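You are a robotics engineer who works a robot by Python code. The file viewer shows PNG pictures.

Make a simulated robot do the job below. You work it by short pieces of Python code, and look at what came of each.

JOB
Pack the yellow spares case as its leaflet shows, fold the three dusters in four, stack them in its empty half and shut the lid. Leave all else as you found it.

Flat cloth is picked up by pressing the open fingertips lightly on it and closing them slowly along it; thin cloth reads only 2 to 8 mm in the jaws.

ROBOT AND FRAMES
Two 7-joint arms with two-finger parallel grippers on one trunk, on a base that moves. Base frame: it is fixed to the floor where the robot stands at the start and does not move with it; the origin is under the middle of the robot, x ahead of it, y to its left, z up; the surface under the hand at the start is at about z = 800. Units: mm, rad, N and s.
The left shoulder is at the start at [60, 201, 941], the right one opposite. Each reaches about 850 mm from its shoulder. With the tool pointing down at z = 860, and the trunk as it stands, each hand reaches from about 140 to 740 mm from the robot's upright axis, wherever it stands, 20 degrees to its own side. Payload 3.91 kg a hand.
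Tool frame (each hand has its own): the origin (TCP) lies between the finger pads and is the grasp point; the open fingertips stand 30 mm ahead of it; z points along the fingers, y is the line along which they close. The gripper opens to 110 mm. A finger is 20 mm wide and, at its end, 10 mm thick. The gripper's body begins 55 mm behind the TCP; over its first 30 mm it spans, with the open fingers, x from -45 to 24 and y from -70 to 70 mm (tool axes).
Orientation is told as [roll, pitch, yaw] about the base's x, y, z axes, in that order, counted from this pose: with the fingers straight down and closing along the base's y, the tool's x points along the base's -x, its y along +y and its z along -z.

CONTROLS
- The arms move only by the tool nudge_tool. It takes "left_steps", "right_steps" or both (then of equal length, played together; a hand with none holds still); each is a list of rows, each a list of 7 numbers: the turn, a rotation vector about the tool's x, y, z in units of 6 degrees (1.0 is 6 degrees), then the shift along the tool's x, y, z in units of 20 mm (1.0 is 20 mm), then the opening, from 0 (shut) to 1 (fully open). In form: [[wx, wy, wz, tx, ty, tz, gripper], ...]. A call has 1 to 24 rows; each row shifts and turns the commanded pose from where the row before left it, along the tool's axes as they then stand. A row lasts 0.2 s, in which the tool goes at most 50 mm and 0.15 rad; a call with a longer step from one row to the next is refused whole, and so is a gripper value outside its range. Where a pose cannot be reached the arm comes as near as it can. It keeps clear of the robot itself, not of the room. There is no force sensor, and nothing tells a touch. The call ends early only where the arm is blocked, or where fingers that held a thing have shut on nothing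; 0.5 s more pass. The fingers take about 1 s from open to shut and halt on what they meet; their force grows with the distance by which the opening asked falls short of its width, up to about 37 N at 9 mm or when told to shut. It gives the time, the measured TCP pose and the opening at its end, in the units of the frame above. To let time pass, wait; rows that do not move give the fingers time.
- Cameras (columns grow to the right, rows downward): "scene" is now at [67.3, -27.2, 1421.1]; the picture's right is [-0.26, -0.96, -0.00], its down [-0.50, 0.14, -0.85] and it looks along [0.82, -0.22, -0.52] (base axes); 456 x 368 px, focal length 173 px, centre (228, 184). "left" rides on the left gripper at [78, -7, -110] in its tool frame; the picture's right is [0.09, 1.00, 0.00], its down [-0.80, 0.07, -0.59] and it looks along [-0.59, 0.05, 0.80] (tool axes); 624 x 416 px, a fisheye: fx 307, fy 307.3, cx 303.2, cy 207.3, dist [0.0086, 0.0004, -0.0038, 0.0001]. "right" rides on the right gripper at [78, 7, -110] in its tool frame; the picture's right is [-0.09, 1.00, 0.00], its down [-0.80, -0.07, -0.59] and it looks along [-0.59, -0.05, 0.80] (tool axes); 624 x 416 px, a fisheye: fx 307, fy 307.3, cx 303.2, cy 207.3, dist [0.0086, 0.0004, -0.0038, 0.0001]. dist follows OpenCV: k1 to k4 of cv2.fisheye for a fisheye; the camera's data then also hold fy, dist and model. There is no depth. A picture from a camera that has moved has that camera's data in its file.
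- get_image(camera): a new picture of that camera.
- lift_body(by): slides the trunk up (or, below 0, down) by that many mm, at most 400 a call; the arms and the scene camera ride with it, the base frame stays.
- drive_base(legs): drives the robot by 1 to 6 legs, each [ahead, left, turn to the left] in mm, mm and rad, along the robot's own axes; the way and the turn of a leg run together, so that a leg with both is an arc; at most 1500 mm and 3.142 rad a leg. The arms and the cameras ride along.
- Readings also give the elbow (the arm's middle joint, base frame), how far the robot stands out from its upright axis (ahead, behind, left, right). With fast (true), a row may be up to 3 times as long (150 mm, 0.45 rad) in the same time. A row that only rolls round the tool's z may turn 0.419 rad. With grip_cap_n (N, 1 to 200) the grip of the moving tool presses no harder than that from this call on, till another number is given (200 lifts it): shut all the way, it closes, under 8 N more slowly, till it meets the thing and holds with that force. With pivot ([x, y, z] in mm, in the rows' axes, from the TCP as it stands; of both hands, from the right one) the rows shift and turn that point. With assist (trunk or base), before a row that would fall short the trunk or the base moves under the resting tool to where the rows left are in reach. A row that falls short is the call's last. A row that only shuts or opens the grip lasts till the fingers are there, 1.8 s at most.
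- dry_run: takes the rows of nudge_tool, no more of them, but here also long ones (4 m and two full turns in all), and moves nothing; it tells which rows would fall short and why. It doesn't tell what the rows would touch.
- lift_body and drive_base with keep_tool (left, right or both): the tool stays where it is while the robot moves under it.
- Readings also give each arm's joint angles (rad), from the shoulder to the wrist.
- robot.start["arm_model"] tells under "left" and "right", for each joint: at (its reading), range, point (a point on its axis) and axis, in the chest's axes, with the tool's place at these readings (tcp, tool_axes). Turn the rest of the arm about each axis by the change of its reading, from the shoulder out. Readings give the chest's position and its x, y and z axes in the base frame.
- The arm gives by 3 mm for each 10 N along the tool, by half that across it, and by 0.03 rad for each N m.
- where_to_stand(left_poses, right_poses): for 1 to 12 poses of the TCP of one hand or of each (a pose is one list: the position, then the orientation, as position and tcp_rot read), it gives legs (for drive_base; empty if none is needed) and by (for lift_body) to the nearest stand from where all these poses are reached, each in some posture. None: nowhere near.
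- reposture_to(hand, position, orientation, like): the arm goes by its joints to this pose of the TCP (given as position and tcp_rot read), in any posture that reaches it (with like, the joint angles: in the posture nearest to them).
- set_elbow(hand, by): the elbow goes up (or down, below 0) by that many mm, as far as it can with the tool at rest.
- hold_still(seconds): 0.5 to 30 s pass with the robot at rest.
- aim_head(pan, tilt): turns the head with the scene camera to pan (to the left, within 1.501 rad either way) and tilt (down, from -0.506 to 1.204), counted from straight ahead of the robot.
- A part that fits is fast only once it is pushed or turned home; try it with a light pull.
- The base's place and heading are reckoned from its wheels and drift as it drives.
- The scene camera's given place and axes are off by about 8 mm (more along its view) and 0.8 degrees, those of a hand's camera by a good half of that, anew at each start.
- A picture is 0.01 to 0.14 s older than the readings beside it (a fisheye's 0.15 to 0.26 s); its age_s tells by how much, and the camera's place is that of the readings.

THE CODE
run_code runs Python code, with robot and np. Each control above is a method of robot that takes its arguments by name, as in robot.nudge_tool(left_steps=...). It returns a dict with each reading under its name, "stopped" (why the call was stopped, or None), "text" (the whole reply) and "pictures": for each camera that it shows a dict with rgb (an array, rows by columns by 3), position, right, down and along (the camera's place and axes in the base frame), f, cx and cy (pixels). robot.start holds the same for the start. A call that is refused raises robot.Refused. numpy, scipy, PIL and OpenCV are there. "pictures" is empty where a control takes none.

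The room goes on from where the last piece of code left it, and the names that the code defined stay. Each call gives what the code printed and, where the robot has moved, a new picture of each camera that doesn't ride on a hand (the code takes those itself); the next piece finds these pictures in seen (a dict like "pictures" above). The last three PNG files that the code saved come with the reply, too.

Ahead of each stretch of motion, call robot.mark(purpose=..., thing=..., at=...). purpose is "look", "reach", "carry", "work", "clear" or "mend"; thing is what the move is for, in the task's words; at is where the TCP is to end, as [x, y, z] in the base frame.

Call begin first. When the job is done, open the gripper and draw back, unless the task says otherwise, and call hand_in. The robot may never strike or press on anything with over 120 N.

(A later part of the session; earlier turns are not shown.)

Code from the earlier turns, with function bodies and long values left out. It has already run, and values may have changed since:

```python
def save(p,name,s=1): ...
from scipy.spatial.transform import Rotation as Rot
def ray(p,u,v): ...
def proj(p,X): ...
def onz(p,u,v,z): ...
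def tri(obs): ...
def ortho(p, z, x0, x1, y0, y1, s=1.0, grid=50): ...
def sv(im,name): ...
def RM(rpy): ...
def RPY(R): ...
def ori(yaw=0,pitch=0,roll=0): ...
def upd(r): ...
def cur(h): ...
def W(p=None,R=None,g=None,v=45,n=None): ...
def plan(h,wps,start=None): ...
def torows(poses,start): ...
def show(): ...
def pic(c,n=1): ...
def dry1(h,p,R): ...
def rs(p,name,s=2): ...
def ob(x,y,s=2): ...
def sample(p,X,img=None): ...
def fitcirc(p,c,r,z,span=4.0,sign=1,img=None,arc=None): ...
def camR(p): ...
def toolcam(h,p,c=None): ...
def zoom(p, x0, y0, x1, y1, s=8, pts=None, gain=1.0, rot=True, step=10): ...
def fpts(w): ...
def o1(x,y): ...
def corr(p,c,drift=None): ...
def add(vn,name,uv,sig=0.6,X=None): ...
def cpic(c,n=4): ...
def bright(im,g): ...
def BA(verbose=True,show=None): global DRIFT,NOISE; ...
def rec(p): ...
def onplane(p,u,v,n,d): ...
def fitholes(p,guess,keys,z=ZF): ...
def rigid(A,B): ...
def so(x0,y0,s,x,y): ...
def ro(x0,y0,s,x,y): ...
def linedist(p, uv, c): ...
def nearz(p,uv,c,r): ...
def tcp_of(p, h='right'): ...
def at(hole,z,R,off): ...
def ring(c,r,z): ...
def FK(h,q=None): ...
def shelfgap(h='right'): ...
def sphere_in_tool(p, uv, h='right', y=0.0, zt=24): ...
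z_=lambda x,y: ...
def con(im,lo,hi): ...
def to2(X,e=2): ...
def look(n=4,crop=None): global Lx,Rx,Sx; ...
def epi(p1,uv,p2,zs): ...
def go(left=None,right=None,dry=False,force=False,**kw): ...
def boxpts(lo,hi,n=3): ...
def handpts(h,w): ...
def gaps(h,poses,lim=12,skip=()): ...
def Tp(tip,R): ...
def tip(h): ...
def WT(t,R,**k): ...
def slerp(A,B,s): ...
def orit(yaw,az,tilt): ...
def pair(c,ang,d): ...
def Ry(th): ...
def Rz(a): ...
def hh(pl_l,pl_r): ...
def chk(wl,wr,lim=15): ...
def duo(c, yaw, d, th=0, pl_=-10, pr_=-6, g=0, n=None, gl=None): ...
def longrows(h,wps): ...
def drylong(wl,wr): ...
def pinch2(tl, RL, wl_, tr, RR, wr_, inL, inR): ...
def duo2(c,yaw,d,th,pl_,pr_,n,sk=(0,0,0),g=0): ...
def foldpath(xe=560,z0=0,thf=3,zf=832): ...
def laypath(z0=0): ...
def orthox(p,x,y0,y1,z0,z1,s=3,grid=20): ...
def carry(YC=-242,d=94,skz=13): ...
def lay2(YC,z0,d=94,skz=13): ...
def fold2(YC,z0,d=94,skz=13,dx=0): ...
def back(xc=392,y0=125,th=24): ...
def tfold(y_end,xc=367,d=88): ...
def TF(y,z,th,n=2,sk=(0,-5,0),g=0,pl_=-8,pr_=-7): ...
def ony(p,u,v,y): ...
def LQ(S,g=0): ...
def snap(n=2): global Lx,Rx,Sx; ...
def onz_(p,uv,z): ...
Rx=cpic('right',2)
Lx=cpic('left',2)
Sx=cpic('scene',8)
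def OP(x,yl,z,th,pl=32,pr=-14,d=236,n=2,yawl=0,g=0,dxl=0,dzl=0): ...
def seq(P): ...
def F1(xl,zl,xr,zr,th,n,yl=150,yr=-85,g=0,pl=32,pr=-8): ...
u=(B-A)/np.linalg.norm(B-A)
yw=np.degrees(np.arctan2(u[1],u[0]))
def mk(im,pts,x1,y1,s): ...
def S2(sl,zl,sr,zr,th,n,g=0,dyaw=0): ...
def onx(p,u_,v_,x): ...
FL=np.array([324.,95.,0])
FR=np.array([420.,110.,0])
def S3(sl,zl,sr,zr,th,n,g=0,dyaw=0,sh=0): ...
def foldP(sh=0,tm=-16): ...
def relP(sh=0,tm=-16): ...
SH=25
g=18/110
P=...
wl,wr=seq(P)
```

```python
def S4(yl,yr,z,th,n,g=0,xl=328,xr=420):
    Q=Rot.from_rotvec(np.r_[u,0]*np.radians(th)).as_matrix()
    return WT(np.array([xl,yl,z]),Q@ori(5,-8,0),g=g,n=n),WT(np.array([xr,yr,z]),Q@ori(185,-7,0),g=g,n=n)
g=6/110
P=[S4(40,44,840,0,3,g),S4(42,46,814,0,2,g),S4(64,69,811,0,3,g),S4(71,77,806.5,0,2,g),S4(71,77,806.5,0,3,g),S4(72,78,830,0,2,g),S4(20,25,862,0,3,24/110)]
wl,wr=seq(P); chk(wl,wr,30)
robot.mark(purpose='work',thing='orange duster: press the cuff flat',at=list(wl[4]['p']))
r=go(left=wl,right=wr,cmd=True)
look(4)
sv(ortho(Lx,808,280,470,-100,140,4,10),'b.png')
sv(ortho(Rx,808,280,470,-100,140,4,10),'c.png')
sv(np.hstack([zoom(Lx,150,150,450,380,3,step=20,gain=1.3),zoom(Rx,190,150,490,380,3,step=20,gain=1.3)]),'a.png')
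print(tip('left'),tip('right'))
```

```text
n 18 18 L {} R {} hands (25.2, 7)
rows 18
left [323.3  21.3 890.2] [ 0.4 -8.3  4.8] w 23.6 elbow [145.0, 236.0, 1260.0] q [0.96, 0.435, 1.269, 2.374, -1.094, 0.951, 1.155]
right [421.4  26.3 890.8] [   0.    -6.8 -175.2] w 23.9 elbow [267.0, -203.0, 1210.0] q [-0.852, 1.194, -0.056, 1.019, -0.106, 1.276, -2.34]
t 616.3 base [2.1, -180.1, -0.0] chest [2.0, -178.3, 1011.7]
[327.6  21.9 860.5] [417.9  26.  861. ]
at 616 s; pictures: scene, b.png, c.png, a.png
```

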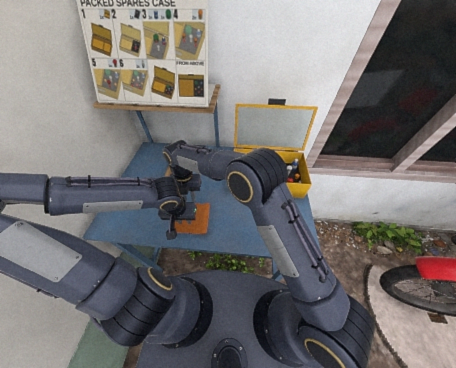

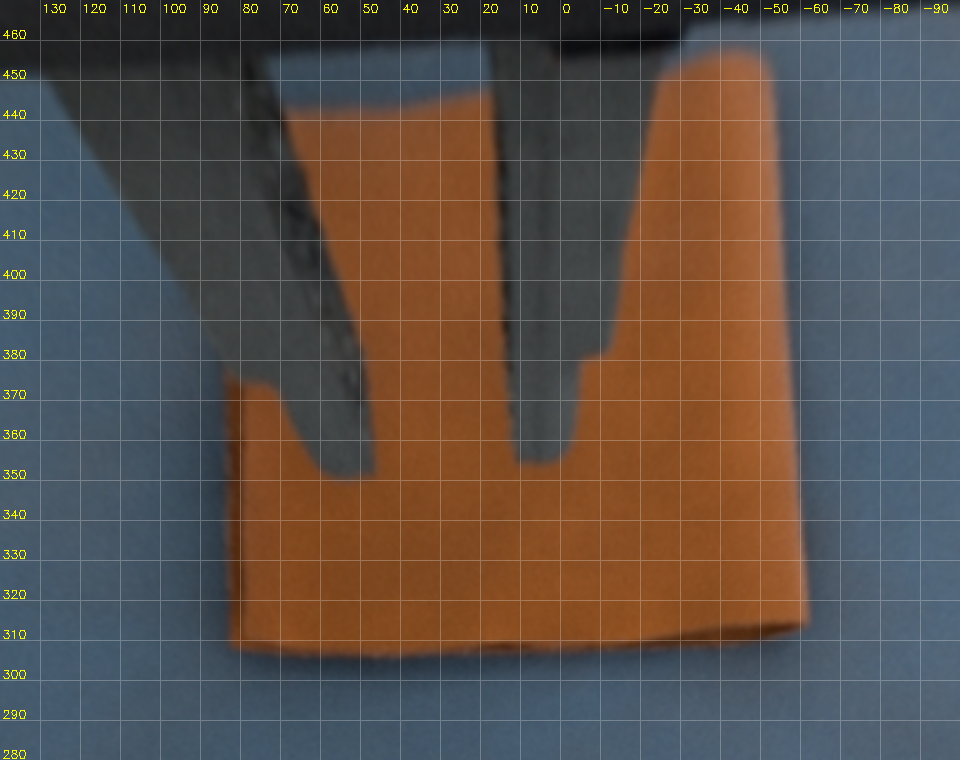

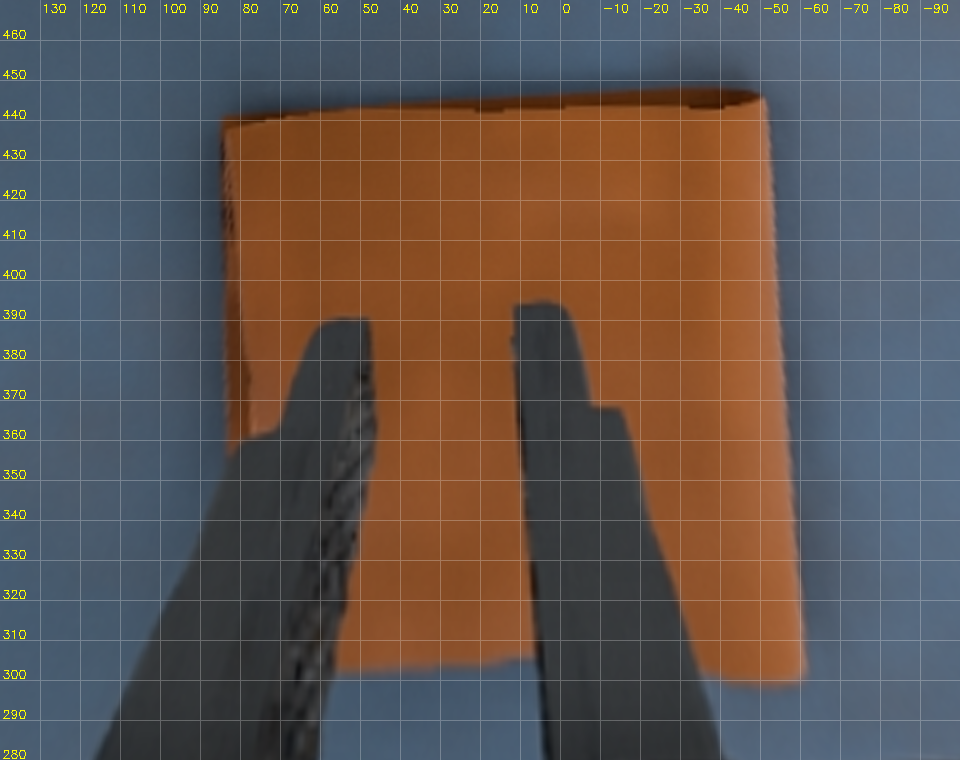

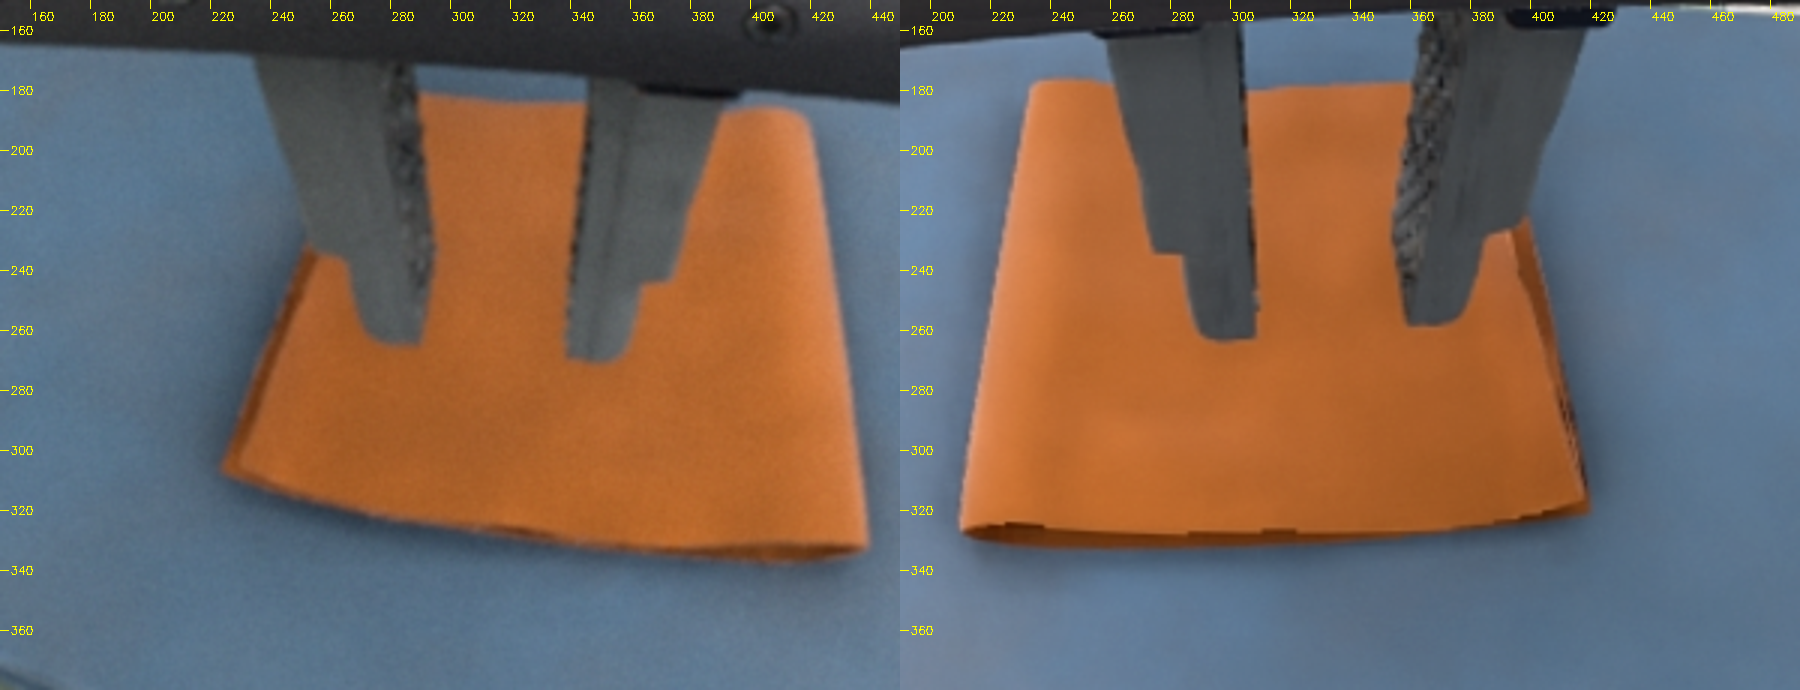

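```python
A=np.array([310.,-62.]); B=np.array([447.,-51.]); u=(B-A)/np.linalg.norm(B-A); v=np.array([-u[1],u[0]]); V=np.r_[v,0]
yw=np.degrees(np.arctan2(u[1],u[0])); print(yw)
wL=wR=38
tl=np.r_[A+u*22.5+v*(wL/2-5),802.0]; tr=np.r_[B-u*22.5+v*(wR/2-4.5),802.0]
RL=ori(yw,-8,6); RR=ori(180+yw,-7,-6)
print(tl,tr,np.linalg.norm(tl-tr),RL[:,2],RR[:,2])
L,R,el,er=pinch2(tl,RL,wL,tr,RR,wR,V,V)
wl=[WT(tl+[0,0,36],RL,g=wL/110,n=4)]+L; wr=[WT(tr+[0,0,36],RR,g=wR/110,n=4)]+R
chk(wl,wr,30)
robot.mark(purpose='reach',thing='orange duster: fold edge',at=list(Tp(el,RL)))
r=go(left=wl,right=wr,cmd=True)
look(4)
sv(np.hstack([zoom(Lx,130,150,430,380,3,step=20,gain=1.3),zoom(Rx,230,150,530,380,3,step=20,gain=1.3)]),'a.png')
sv(ortho(Lx,808,280,470,-100,140,4,10),'b.png')
sv(ortho(Rx,808,280,470,-100,140,4,10),'c.png')
print(tip('left'),tip('right'))
```

```text
4.590543185606025
[331.3 -46.2 802. ] [423.4 -38.3 802. ] 92.4422485936996 [ 0.1  0.1 -1. ] [-0.1  0.1 -1. ]
n 17 17 L {} R {} hands (23.4, 16)
rows 17
left [325.7 -34.5 834.1] [ 6.  -8.2  4.4] w 10.6 elbow [269.0, 199.0, 1210.0] q [0.452, 0.747, 0.932, 2.356, -1.398, 1.089, 1.634]
right [424.3 -24.7 832.6] [  -5.9   -6.8 -175.1] w 9.1 elbow [287.0, -240.0, 1217.0] q [-0.733, 1.131, -0.051, 1.307, -0.079, 0.969, -2.447]
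t 620.0 base [2.1, -180.1, -0.0] chest [1.6, -179.1, 1011.1]
[329.7 -31.  804.6] [420.5 -21.9 803. ]
at 620 s; pictures: scene, a.png, b.png, c.png
```

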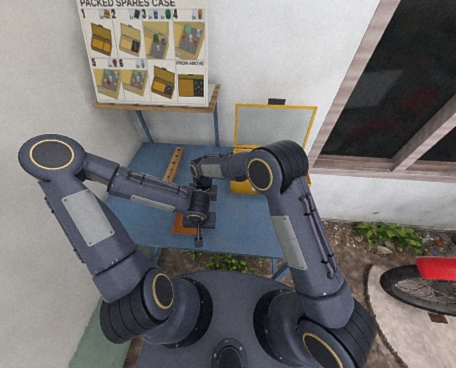

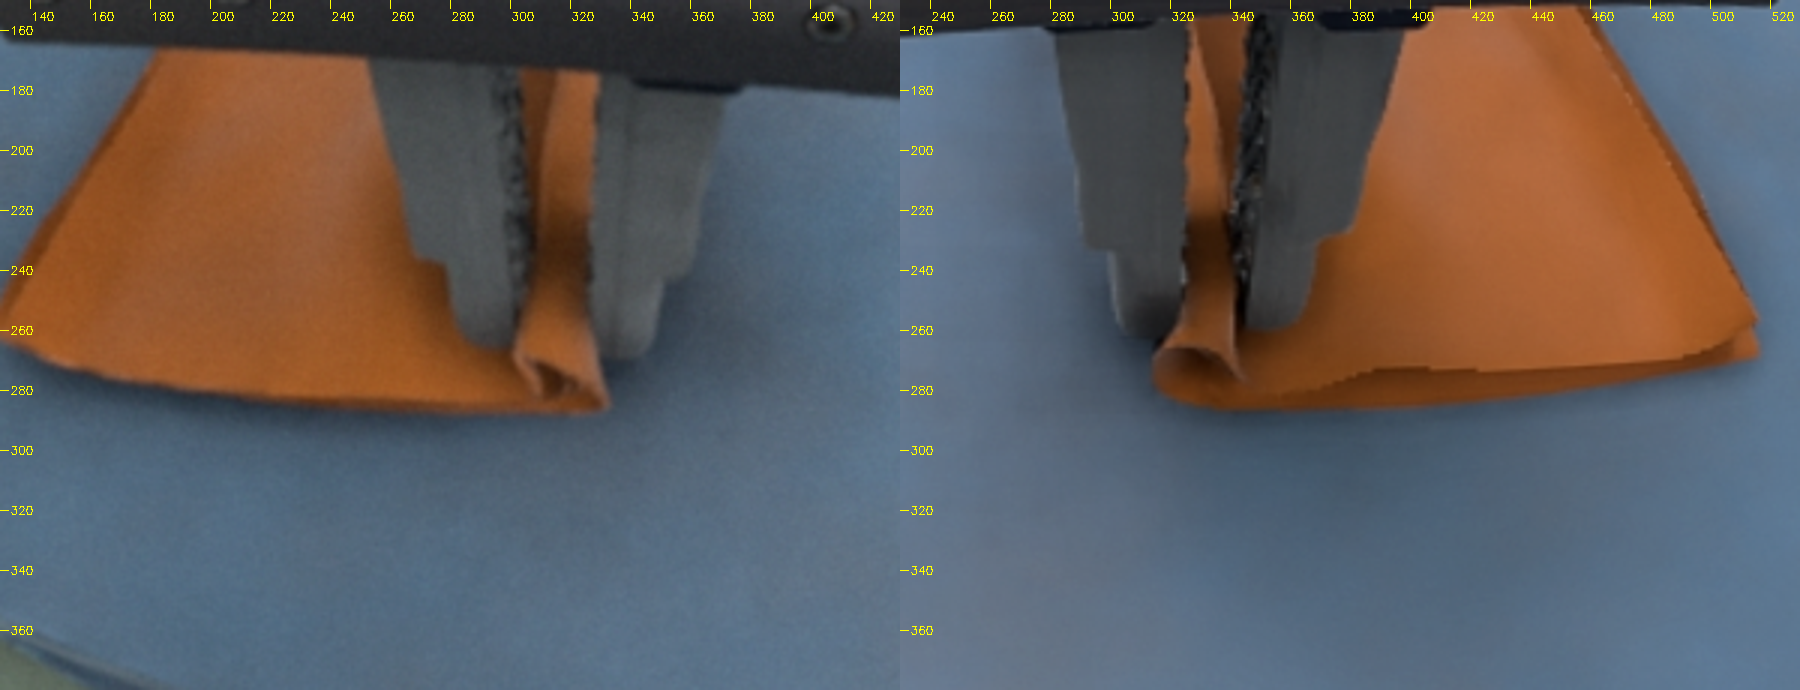

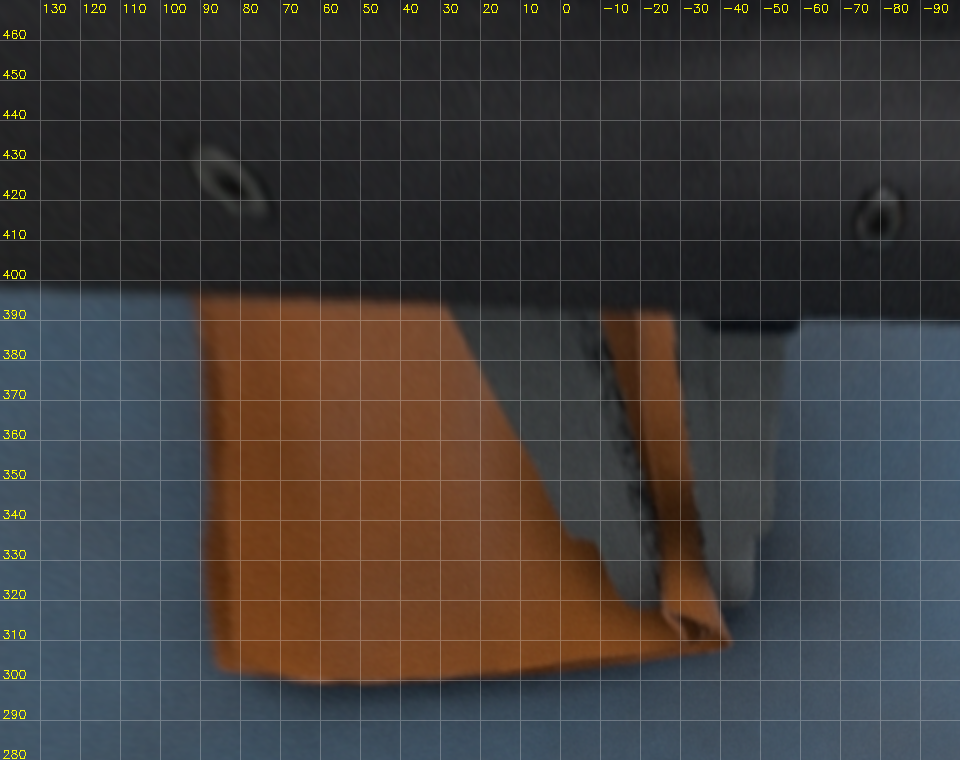

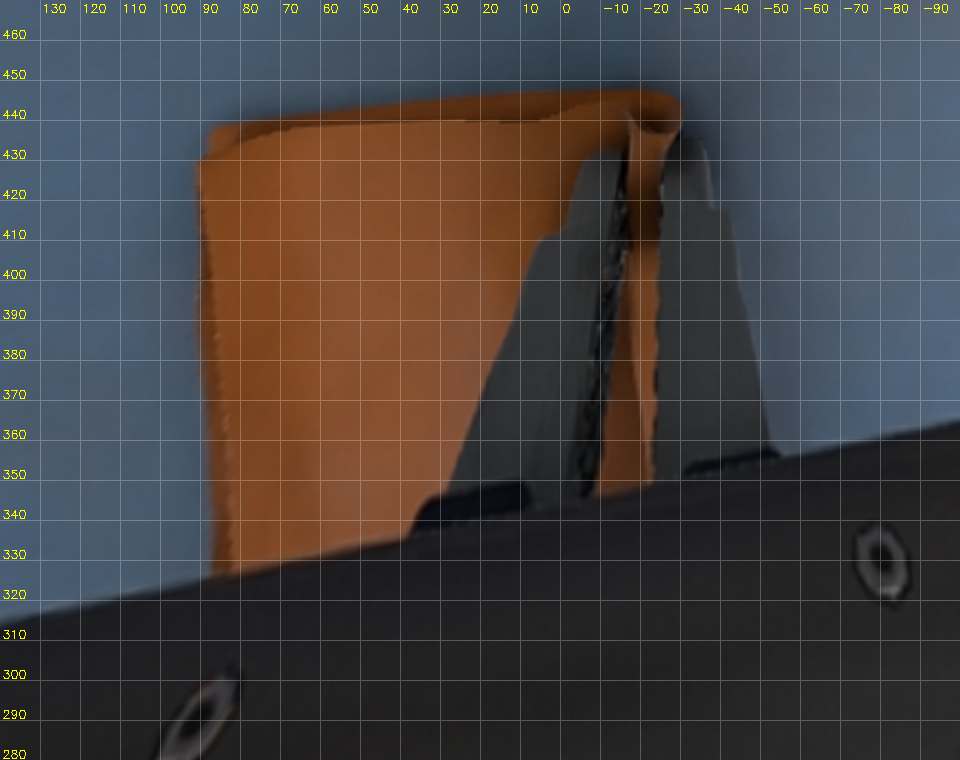

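```python
d=91.5; print(el,er,np.linalg.norm(el-er))
C=[([375,-20,826],4,8,2),([372,8,872],2,15,3),([372,22,915],-2,19,2),([375,20,950],-8,22,2),([398,-25,1022],-22,22,4),([470,-130,1062],-54,22,6),([560,-215,1062],-82,24,5),([625,-242,1038],-90,28,4)]
P=[duo2(c,y_,d,th,-8,-7,n) for c,y_,th,n in C]
wl,wr=seq(P); chk(wl,wr,40)
print(drylong(wl,wr))
r=go(left=wl,right=wr,cmd=True,dry=True)
```

```text
[330.  -30.3 802. ] [422.1 -22.4 802. ] 92.4422485936996
n 28 28 L {} R {} hands (20.6, 15)
every row is in reach
rows 28 every row is in reach
at 620 s; pictures: scene
```

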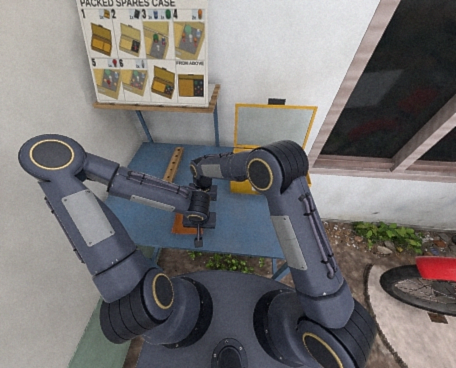

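```python
robot.mark(purpose='carry',thing='orange duster: to the empty half of the case',at=list(wl[-1]['p']))
r=go(left=wl,right=wr,cmd=True)
upd(robot.hold_still(seconds=0.5))
look(4)
sv(zoom(Lx,120,130,500,416,3,step=20,gain=1.2),'b.png')
sv(zoom(Rx,140,130,520,416,3,step=20,gain=1.2),'c.png')
sv(zoom(Sx,200,90,330,210,8,rot=False),'a.png')
print(tip('left'),tip('right'))
```

```text
rows 28
left [ 610.1 -192.3 1062.2] [ 28.3  -6.6 -93.8] w 3.0 elbow [346.0, 92.0, 1181.0] q [0.035, 0.995, 1.176, 1.187, -1.415, 1.384, -0.613]
right [ 609.4 -290.5 1063.3] [-28.2  -6.1  93.3] w 8.7 elbow [212.0, -376.0, 1313.0] q [-0.618, 0.592, -0.496, 1.326, -0.044, 0.846, -1.417]
t 627.0 base [2.1, -180.1, -0.0] chest [2.8, -179.5, 1011.4]
[ 624.1 -196.3 1036.1] [ 623.4 -286.9 1037. ]
at 628 s; pictures: scene, b.png, c.png, a.png
```

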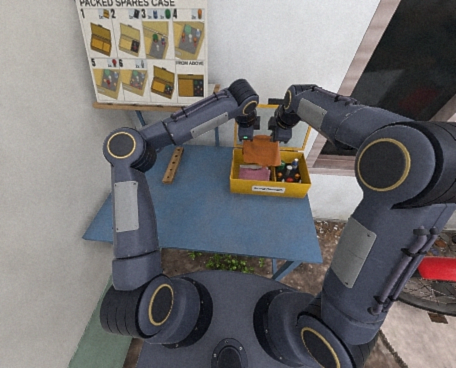

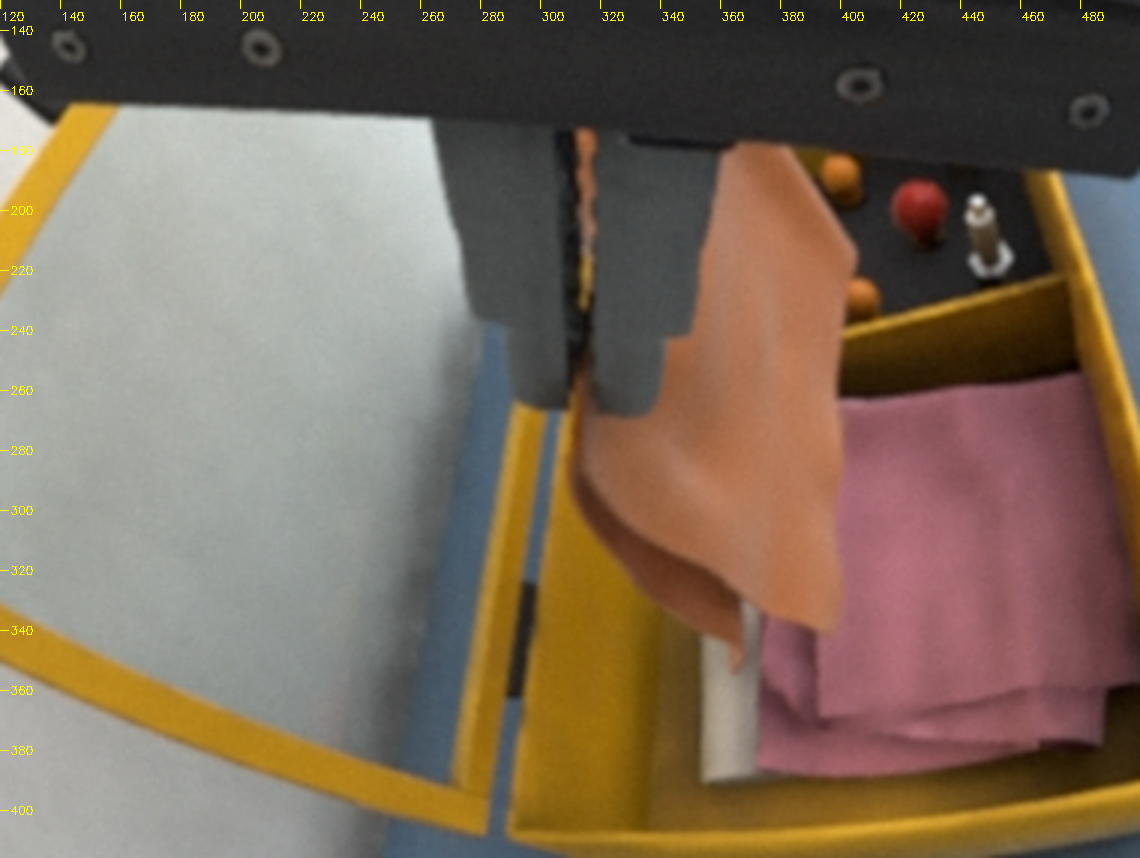

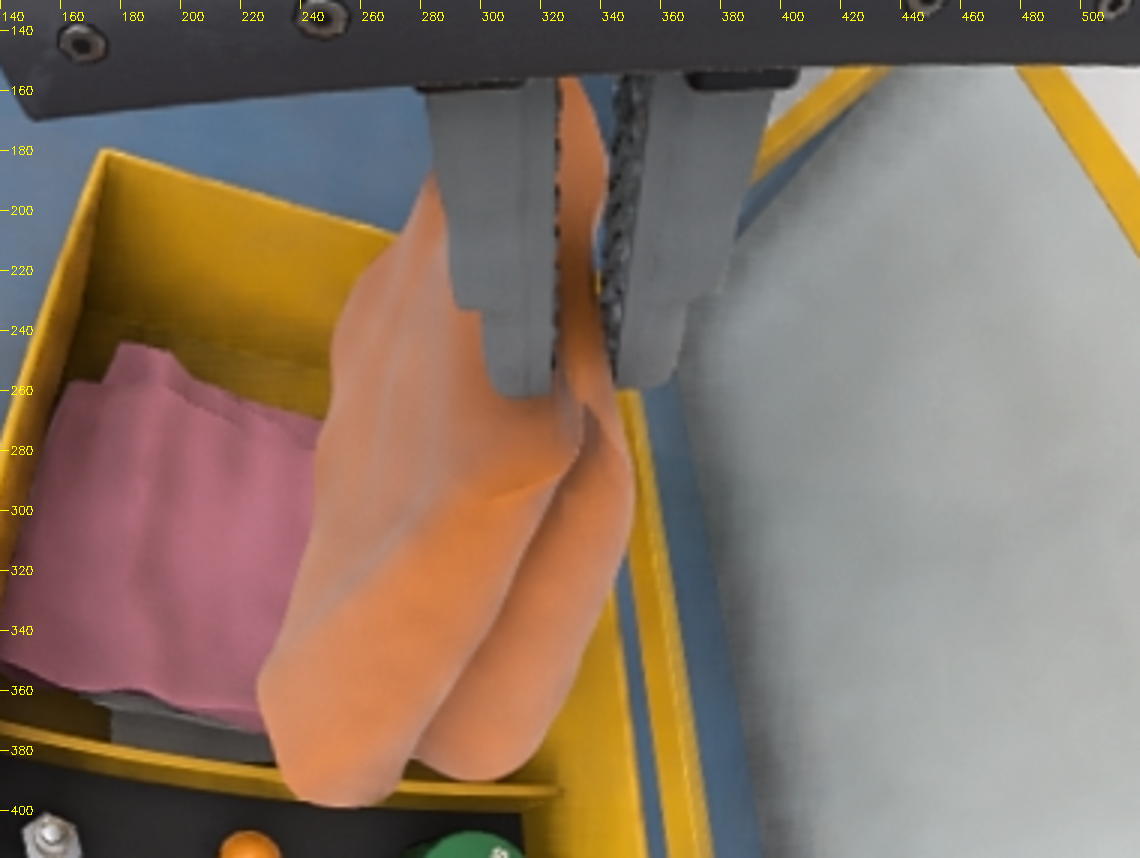

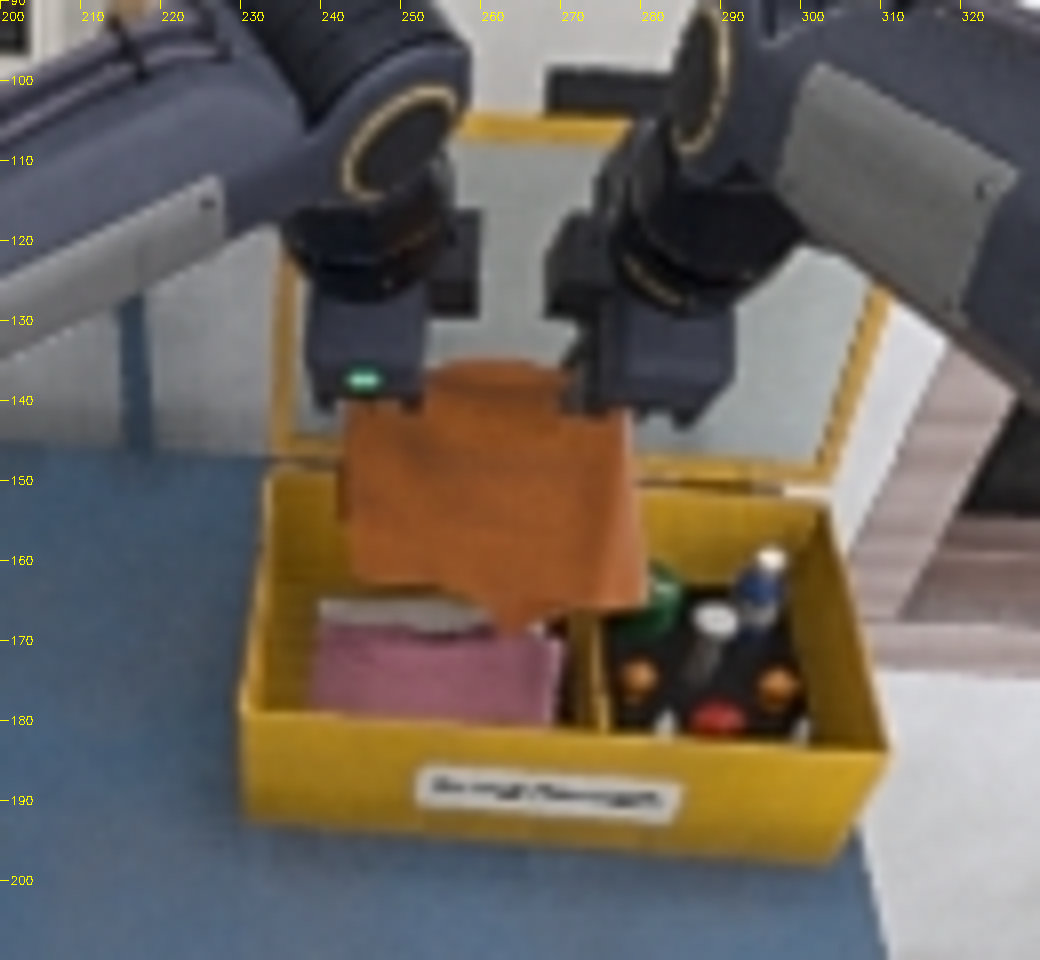

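```python
Lx=cpic('left',10); Rx=cpic('right',10); Sx=cpic('scene',12)
sv(con(zoom(Lx,290,170,420,370,6,step=10),20,200),'b.png')
sv(con(zoom(Rx,210,150,370,410,5,step=10),20,220),'c.png')
sv(con(zoom(Sx,235,128,290,180,18,rot=False,step=5),20,170),'a.png')
print(Lx['position'],Rx['position'])
```

```text
[ 555.5  -99.4 1150. ] [ 552.3 -381.6 1145.5]
at 629 s; pictures: b.png, c.png, a.png
```

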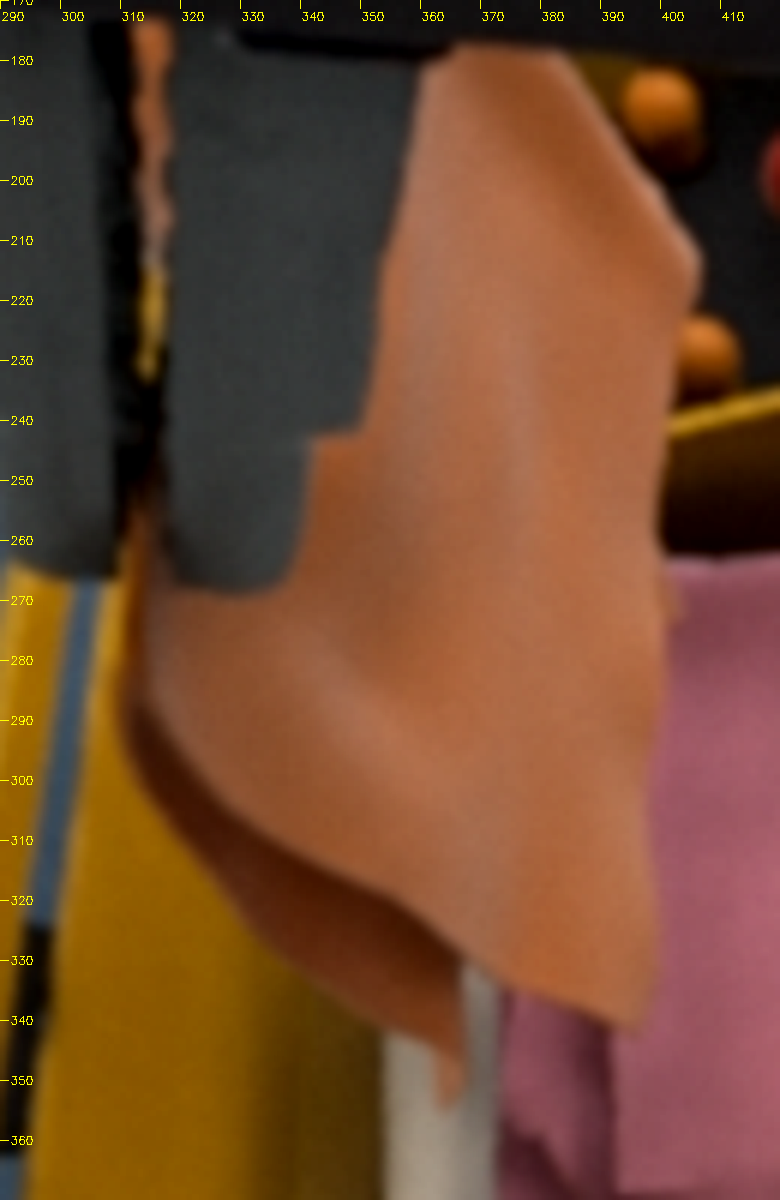

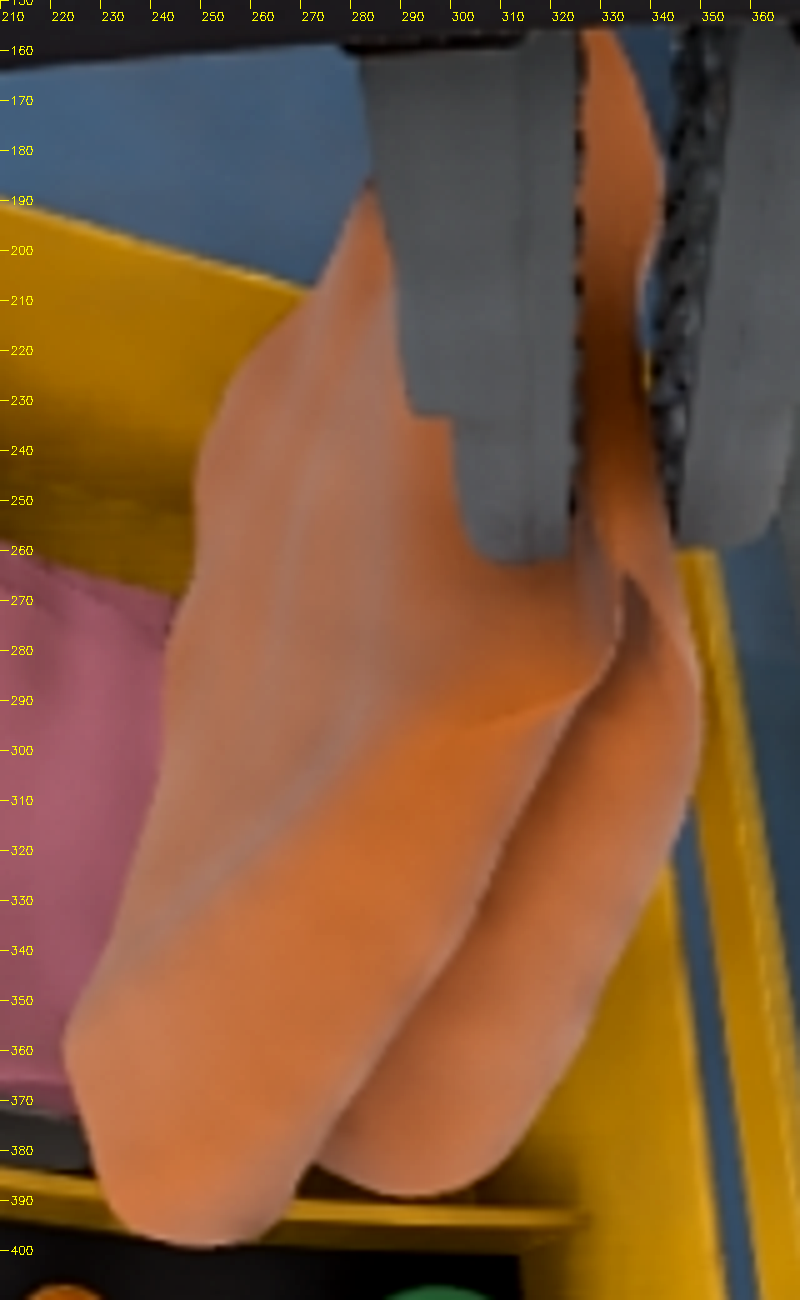

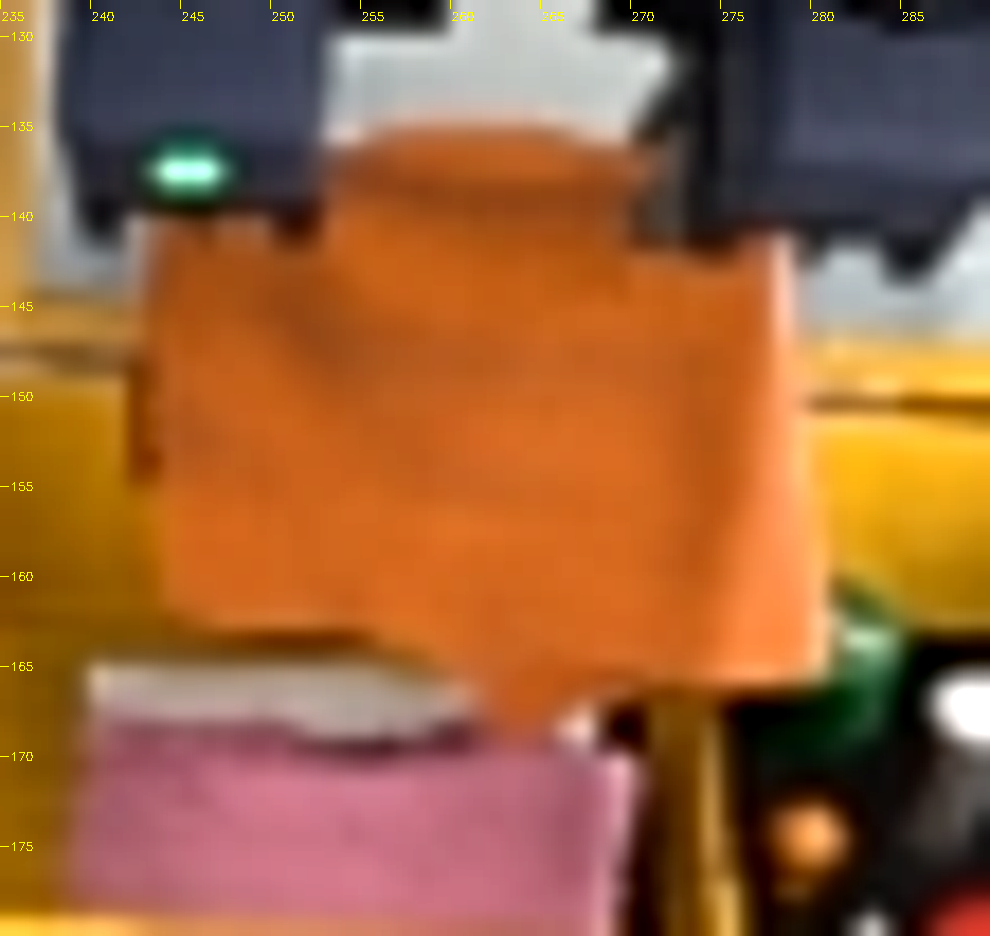

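```python
def tri2(p,a,q,b):
    o1_,d1=ray(p,*a); o2_,d2=ray(q,*b)
    A_=np.array([d1,-d2]).T; t=np.linalg.lstsq(A_,o2_-o1_,rcond=None)[0]
    P1=o1_+d1*t[0]; P2=o2_+d2*t[1]; return np.round((P1+P2)/2),round(float(np.linalg.norm(P1-P2)),1)
print('K',tri2(Sx,(263.5,169),Lx,o1(404,273)))
print('front-left corner',tri2(Sx,(244,161.5),Lx,o1(397,342)))
print('back-left corner',tri2(Sx,(242,154.5),Lx,o1(364,355)))
print('front-right corner',tri2(Sx,(280,165.3),Rx,o1(250,398)))
C=[([600,-235,1086],-88,22,3),([520,-170,1092],-68,18,5),([440,-85,1078],-40,12,5),([388,-10,1035],-14,5,5),([378,22,1000],0,0,4)]
P=[duo2(c,y_,d,th,-8,-7,n) for c,y_,th,n in C]
wl,wr=seq(P); chk(wl,wr,40)
print(drylong(wl,wr))
```

```text
K (array([ 615., -279.,  870.]), 2.9)
front-left corner (array([ 616., -186.,  910.]), 1.2)
back-left corner (array([ 638., -174.,  929.]), 4.8)
front-right corner (array([ 619., -346.,  900.]), 7.0)
n 22 22 L {} R {} hands (21.7, 10)
every row is in reach
at 629 s; pictures: scene
```

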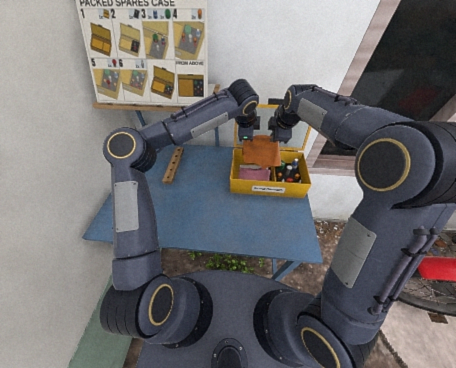

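```python
robot.mark(purpose='mend',thing='orange duster: inner layer slipped, back to the table',at=list(wl[-1]['p']))
r=go(left=wl,right=wr,cmd=True)
upd(robot.hold_still(seconds=0.5))
look(6)
sv(zoom(Lx,200,150,430,416,4,step=20,gain=1.2),'b.png')
sv(zoom(Rx,220,150,450,416,4,step=20,gain=1.2),'c.png')
sv(zoom(Sx,140,140,260,250,8,rot=False),'a.png')
print(tip('left'),tip('right'))
```

```text
rows 22
left [ 328.1   23.  1028. ] [ 0.1 -8.2 -0.2] w 3.0 elbow [87.0, 250.0, 1260.0] q [1.391, 0.401, 1.991, 2.108, -0.749, 1.386, 0.841]
right [ 425.1   23.5 1028.8] [   0.    -7.1 -180. ] w 8.7 elbow [250.0, -219.0, 1238.0] q [-0.883, 1.089, -0.038, 0.766, -0.096, 1.634, -2.258]
t 634.6 base [2.1, -180.1, -0.0] chest [1.9, -178.1, 1011.6]
[332.4  23.1 998.3] [421.4  23.5 999.1]
at 636 s; pictures: scene, b.png, c.png, a.png
```

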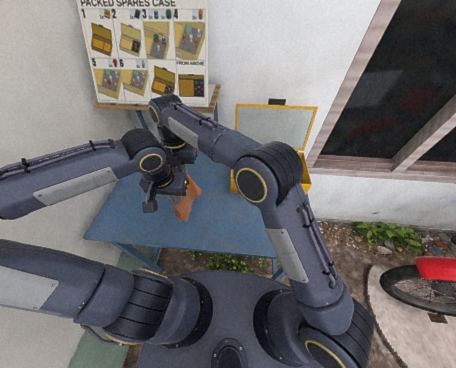

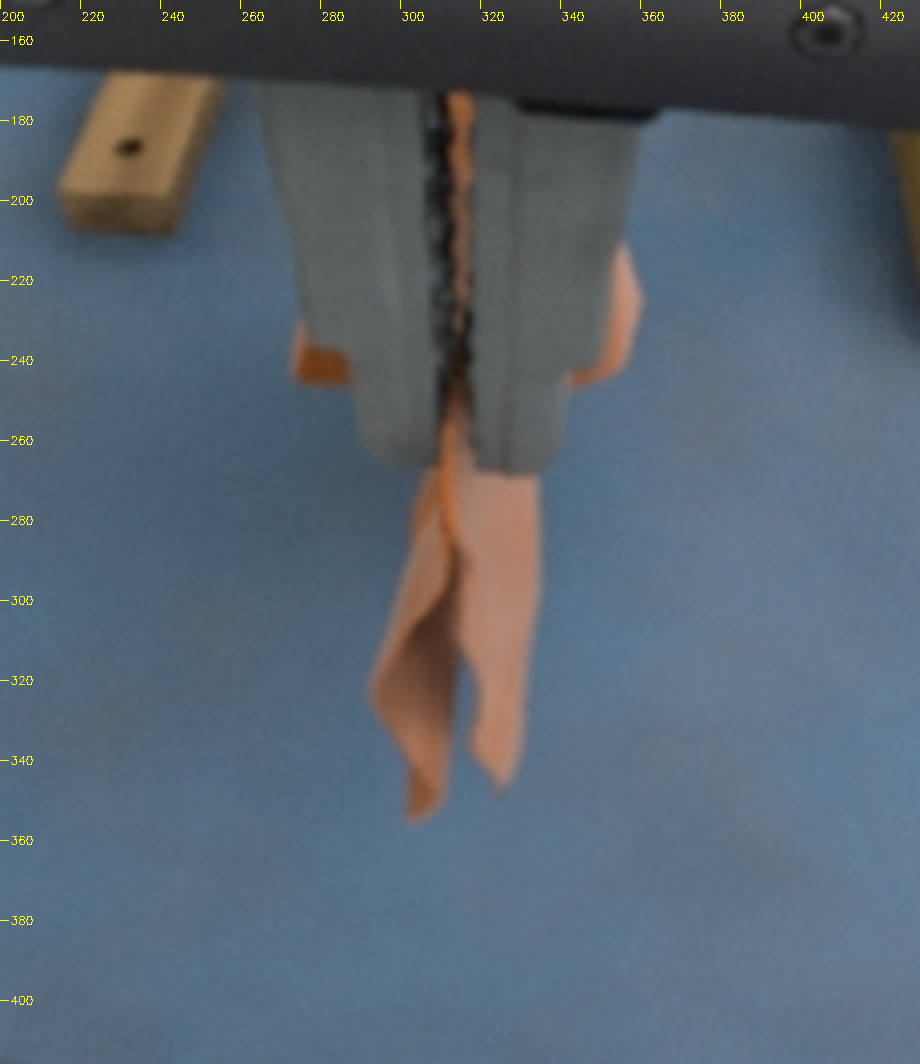

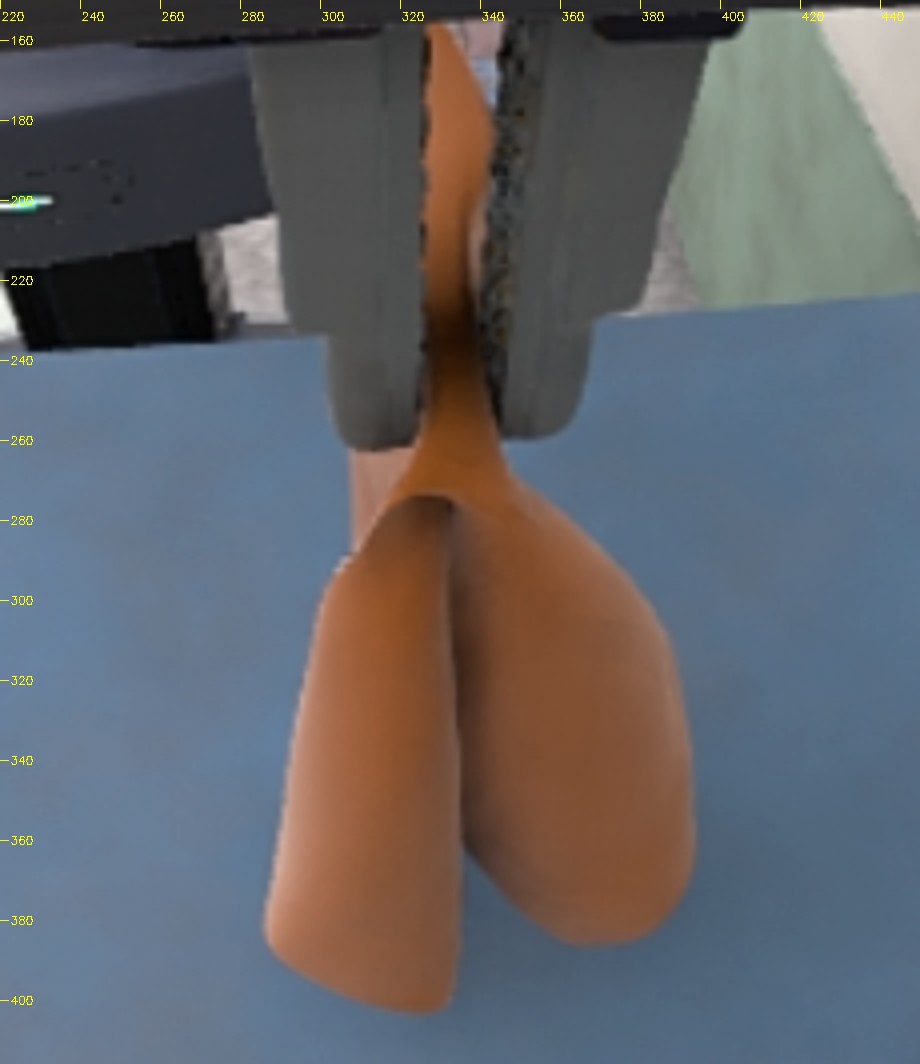

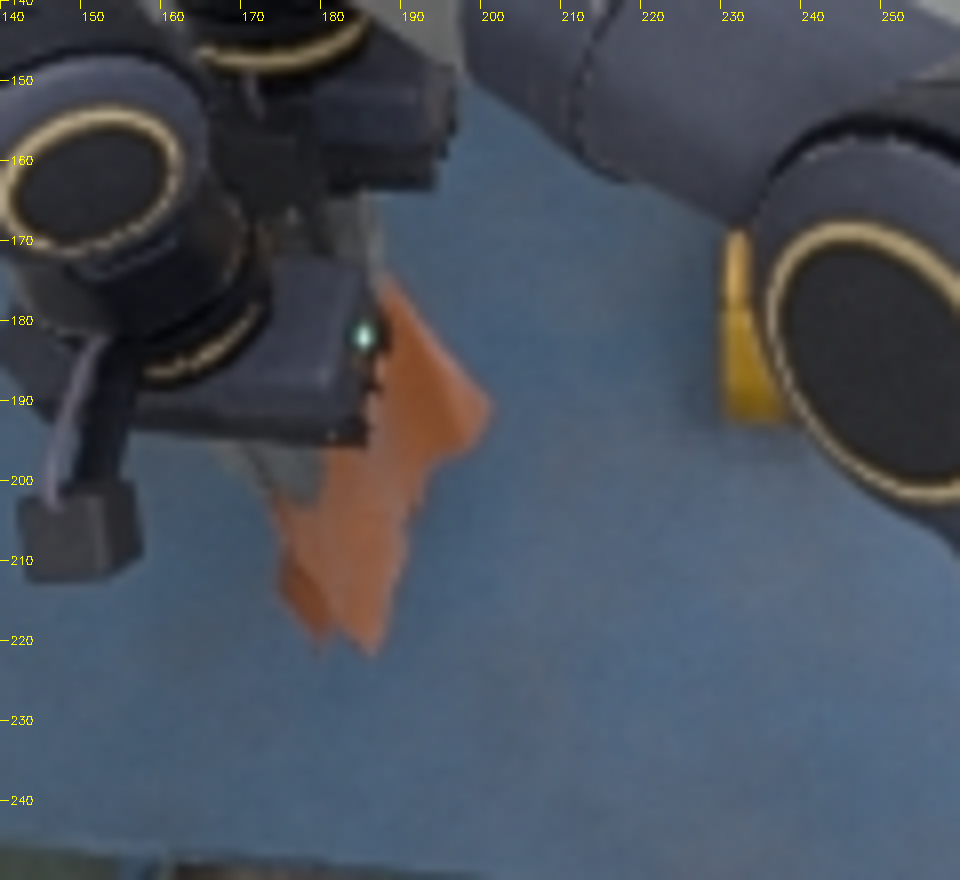

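```python
C=[([378,-8,960],0,0,2),([378,-6,936],0,0,2),([378,16,922],0,0,2),([378,42,914],0,0,3),([378,38,904],0,0,2),([378,12,886],0,0,3)]
P=[duo2(c,y_,d,th,-8,-7,n) for c,y_,th,n in C]
wl,wr=seq(P); chk(wl,wr,40)
robot.mark(purpose='mend',thing='orange duster: set it down with the halves spread',at=list(wl[-1]['p']))
r=go(left=wl,right=wr,cmd=True)
look(6)
sv(zoom(Lx,180,150,450,416,4,step=20,gain=1.2),'b.png')
sv(zoom(Rx,200,150,470,416,4,step=20,gain=1.2),'c.png')
sv(zoom(Sx,140,140,260,250,8,rot=False),'a.png')
print(tip('left'),tip('right'))
```

```text
n 14 14 L {} R {} hands (23.4, 0)
rows 14
left [327.8  13.1 913.8] [ 0.1 -8.2 -0.2] w 3.0 elbow [131.0, 227.0, 1271.0] q [0.997, 0.379, 1.356, 2.33, -0.967, 0.977, 0.99]
right [424.7  13.  914.4] [   0.    -7.1 -180. ] w 8.7 elbow [265.0, -218.0, 1224.0] q [-0.84, 1.134, -0.056, 1.045, -0.101, 1.306, -2.276]
t 639.1 base [2.1, -180.1, -0.0] chest [2.0, -178.1, 1011.3]
[332.1  13.1 884.1] [421.   13.  884.6]
at 639 s; pictures: scene, b.png, c.png, a.png
```

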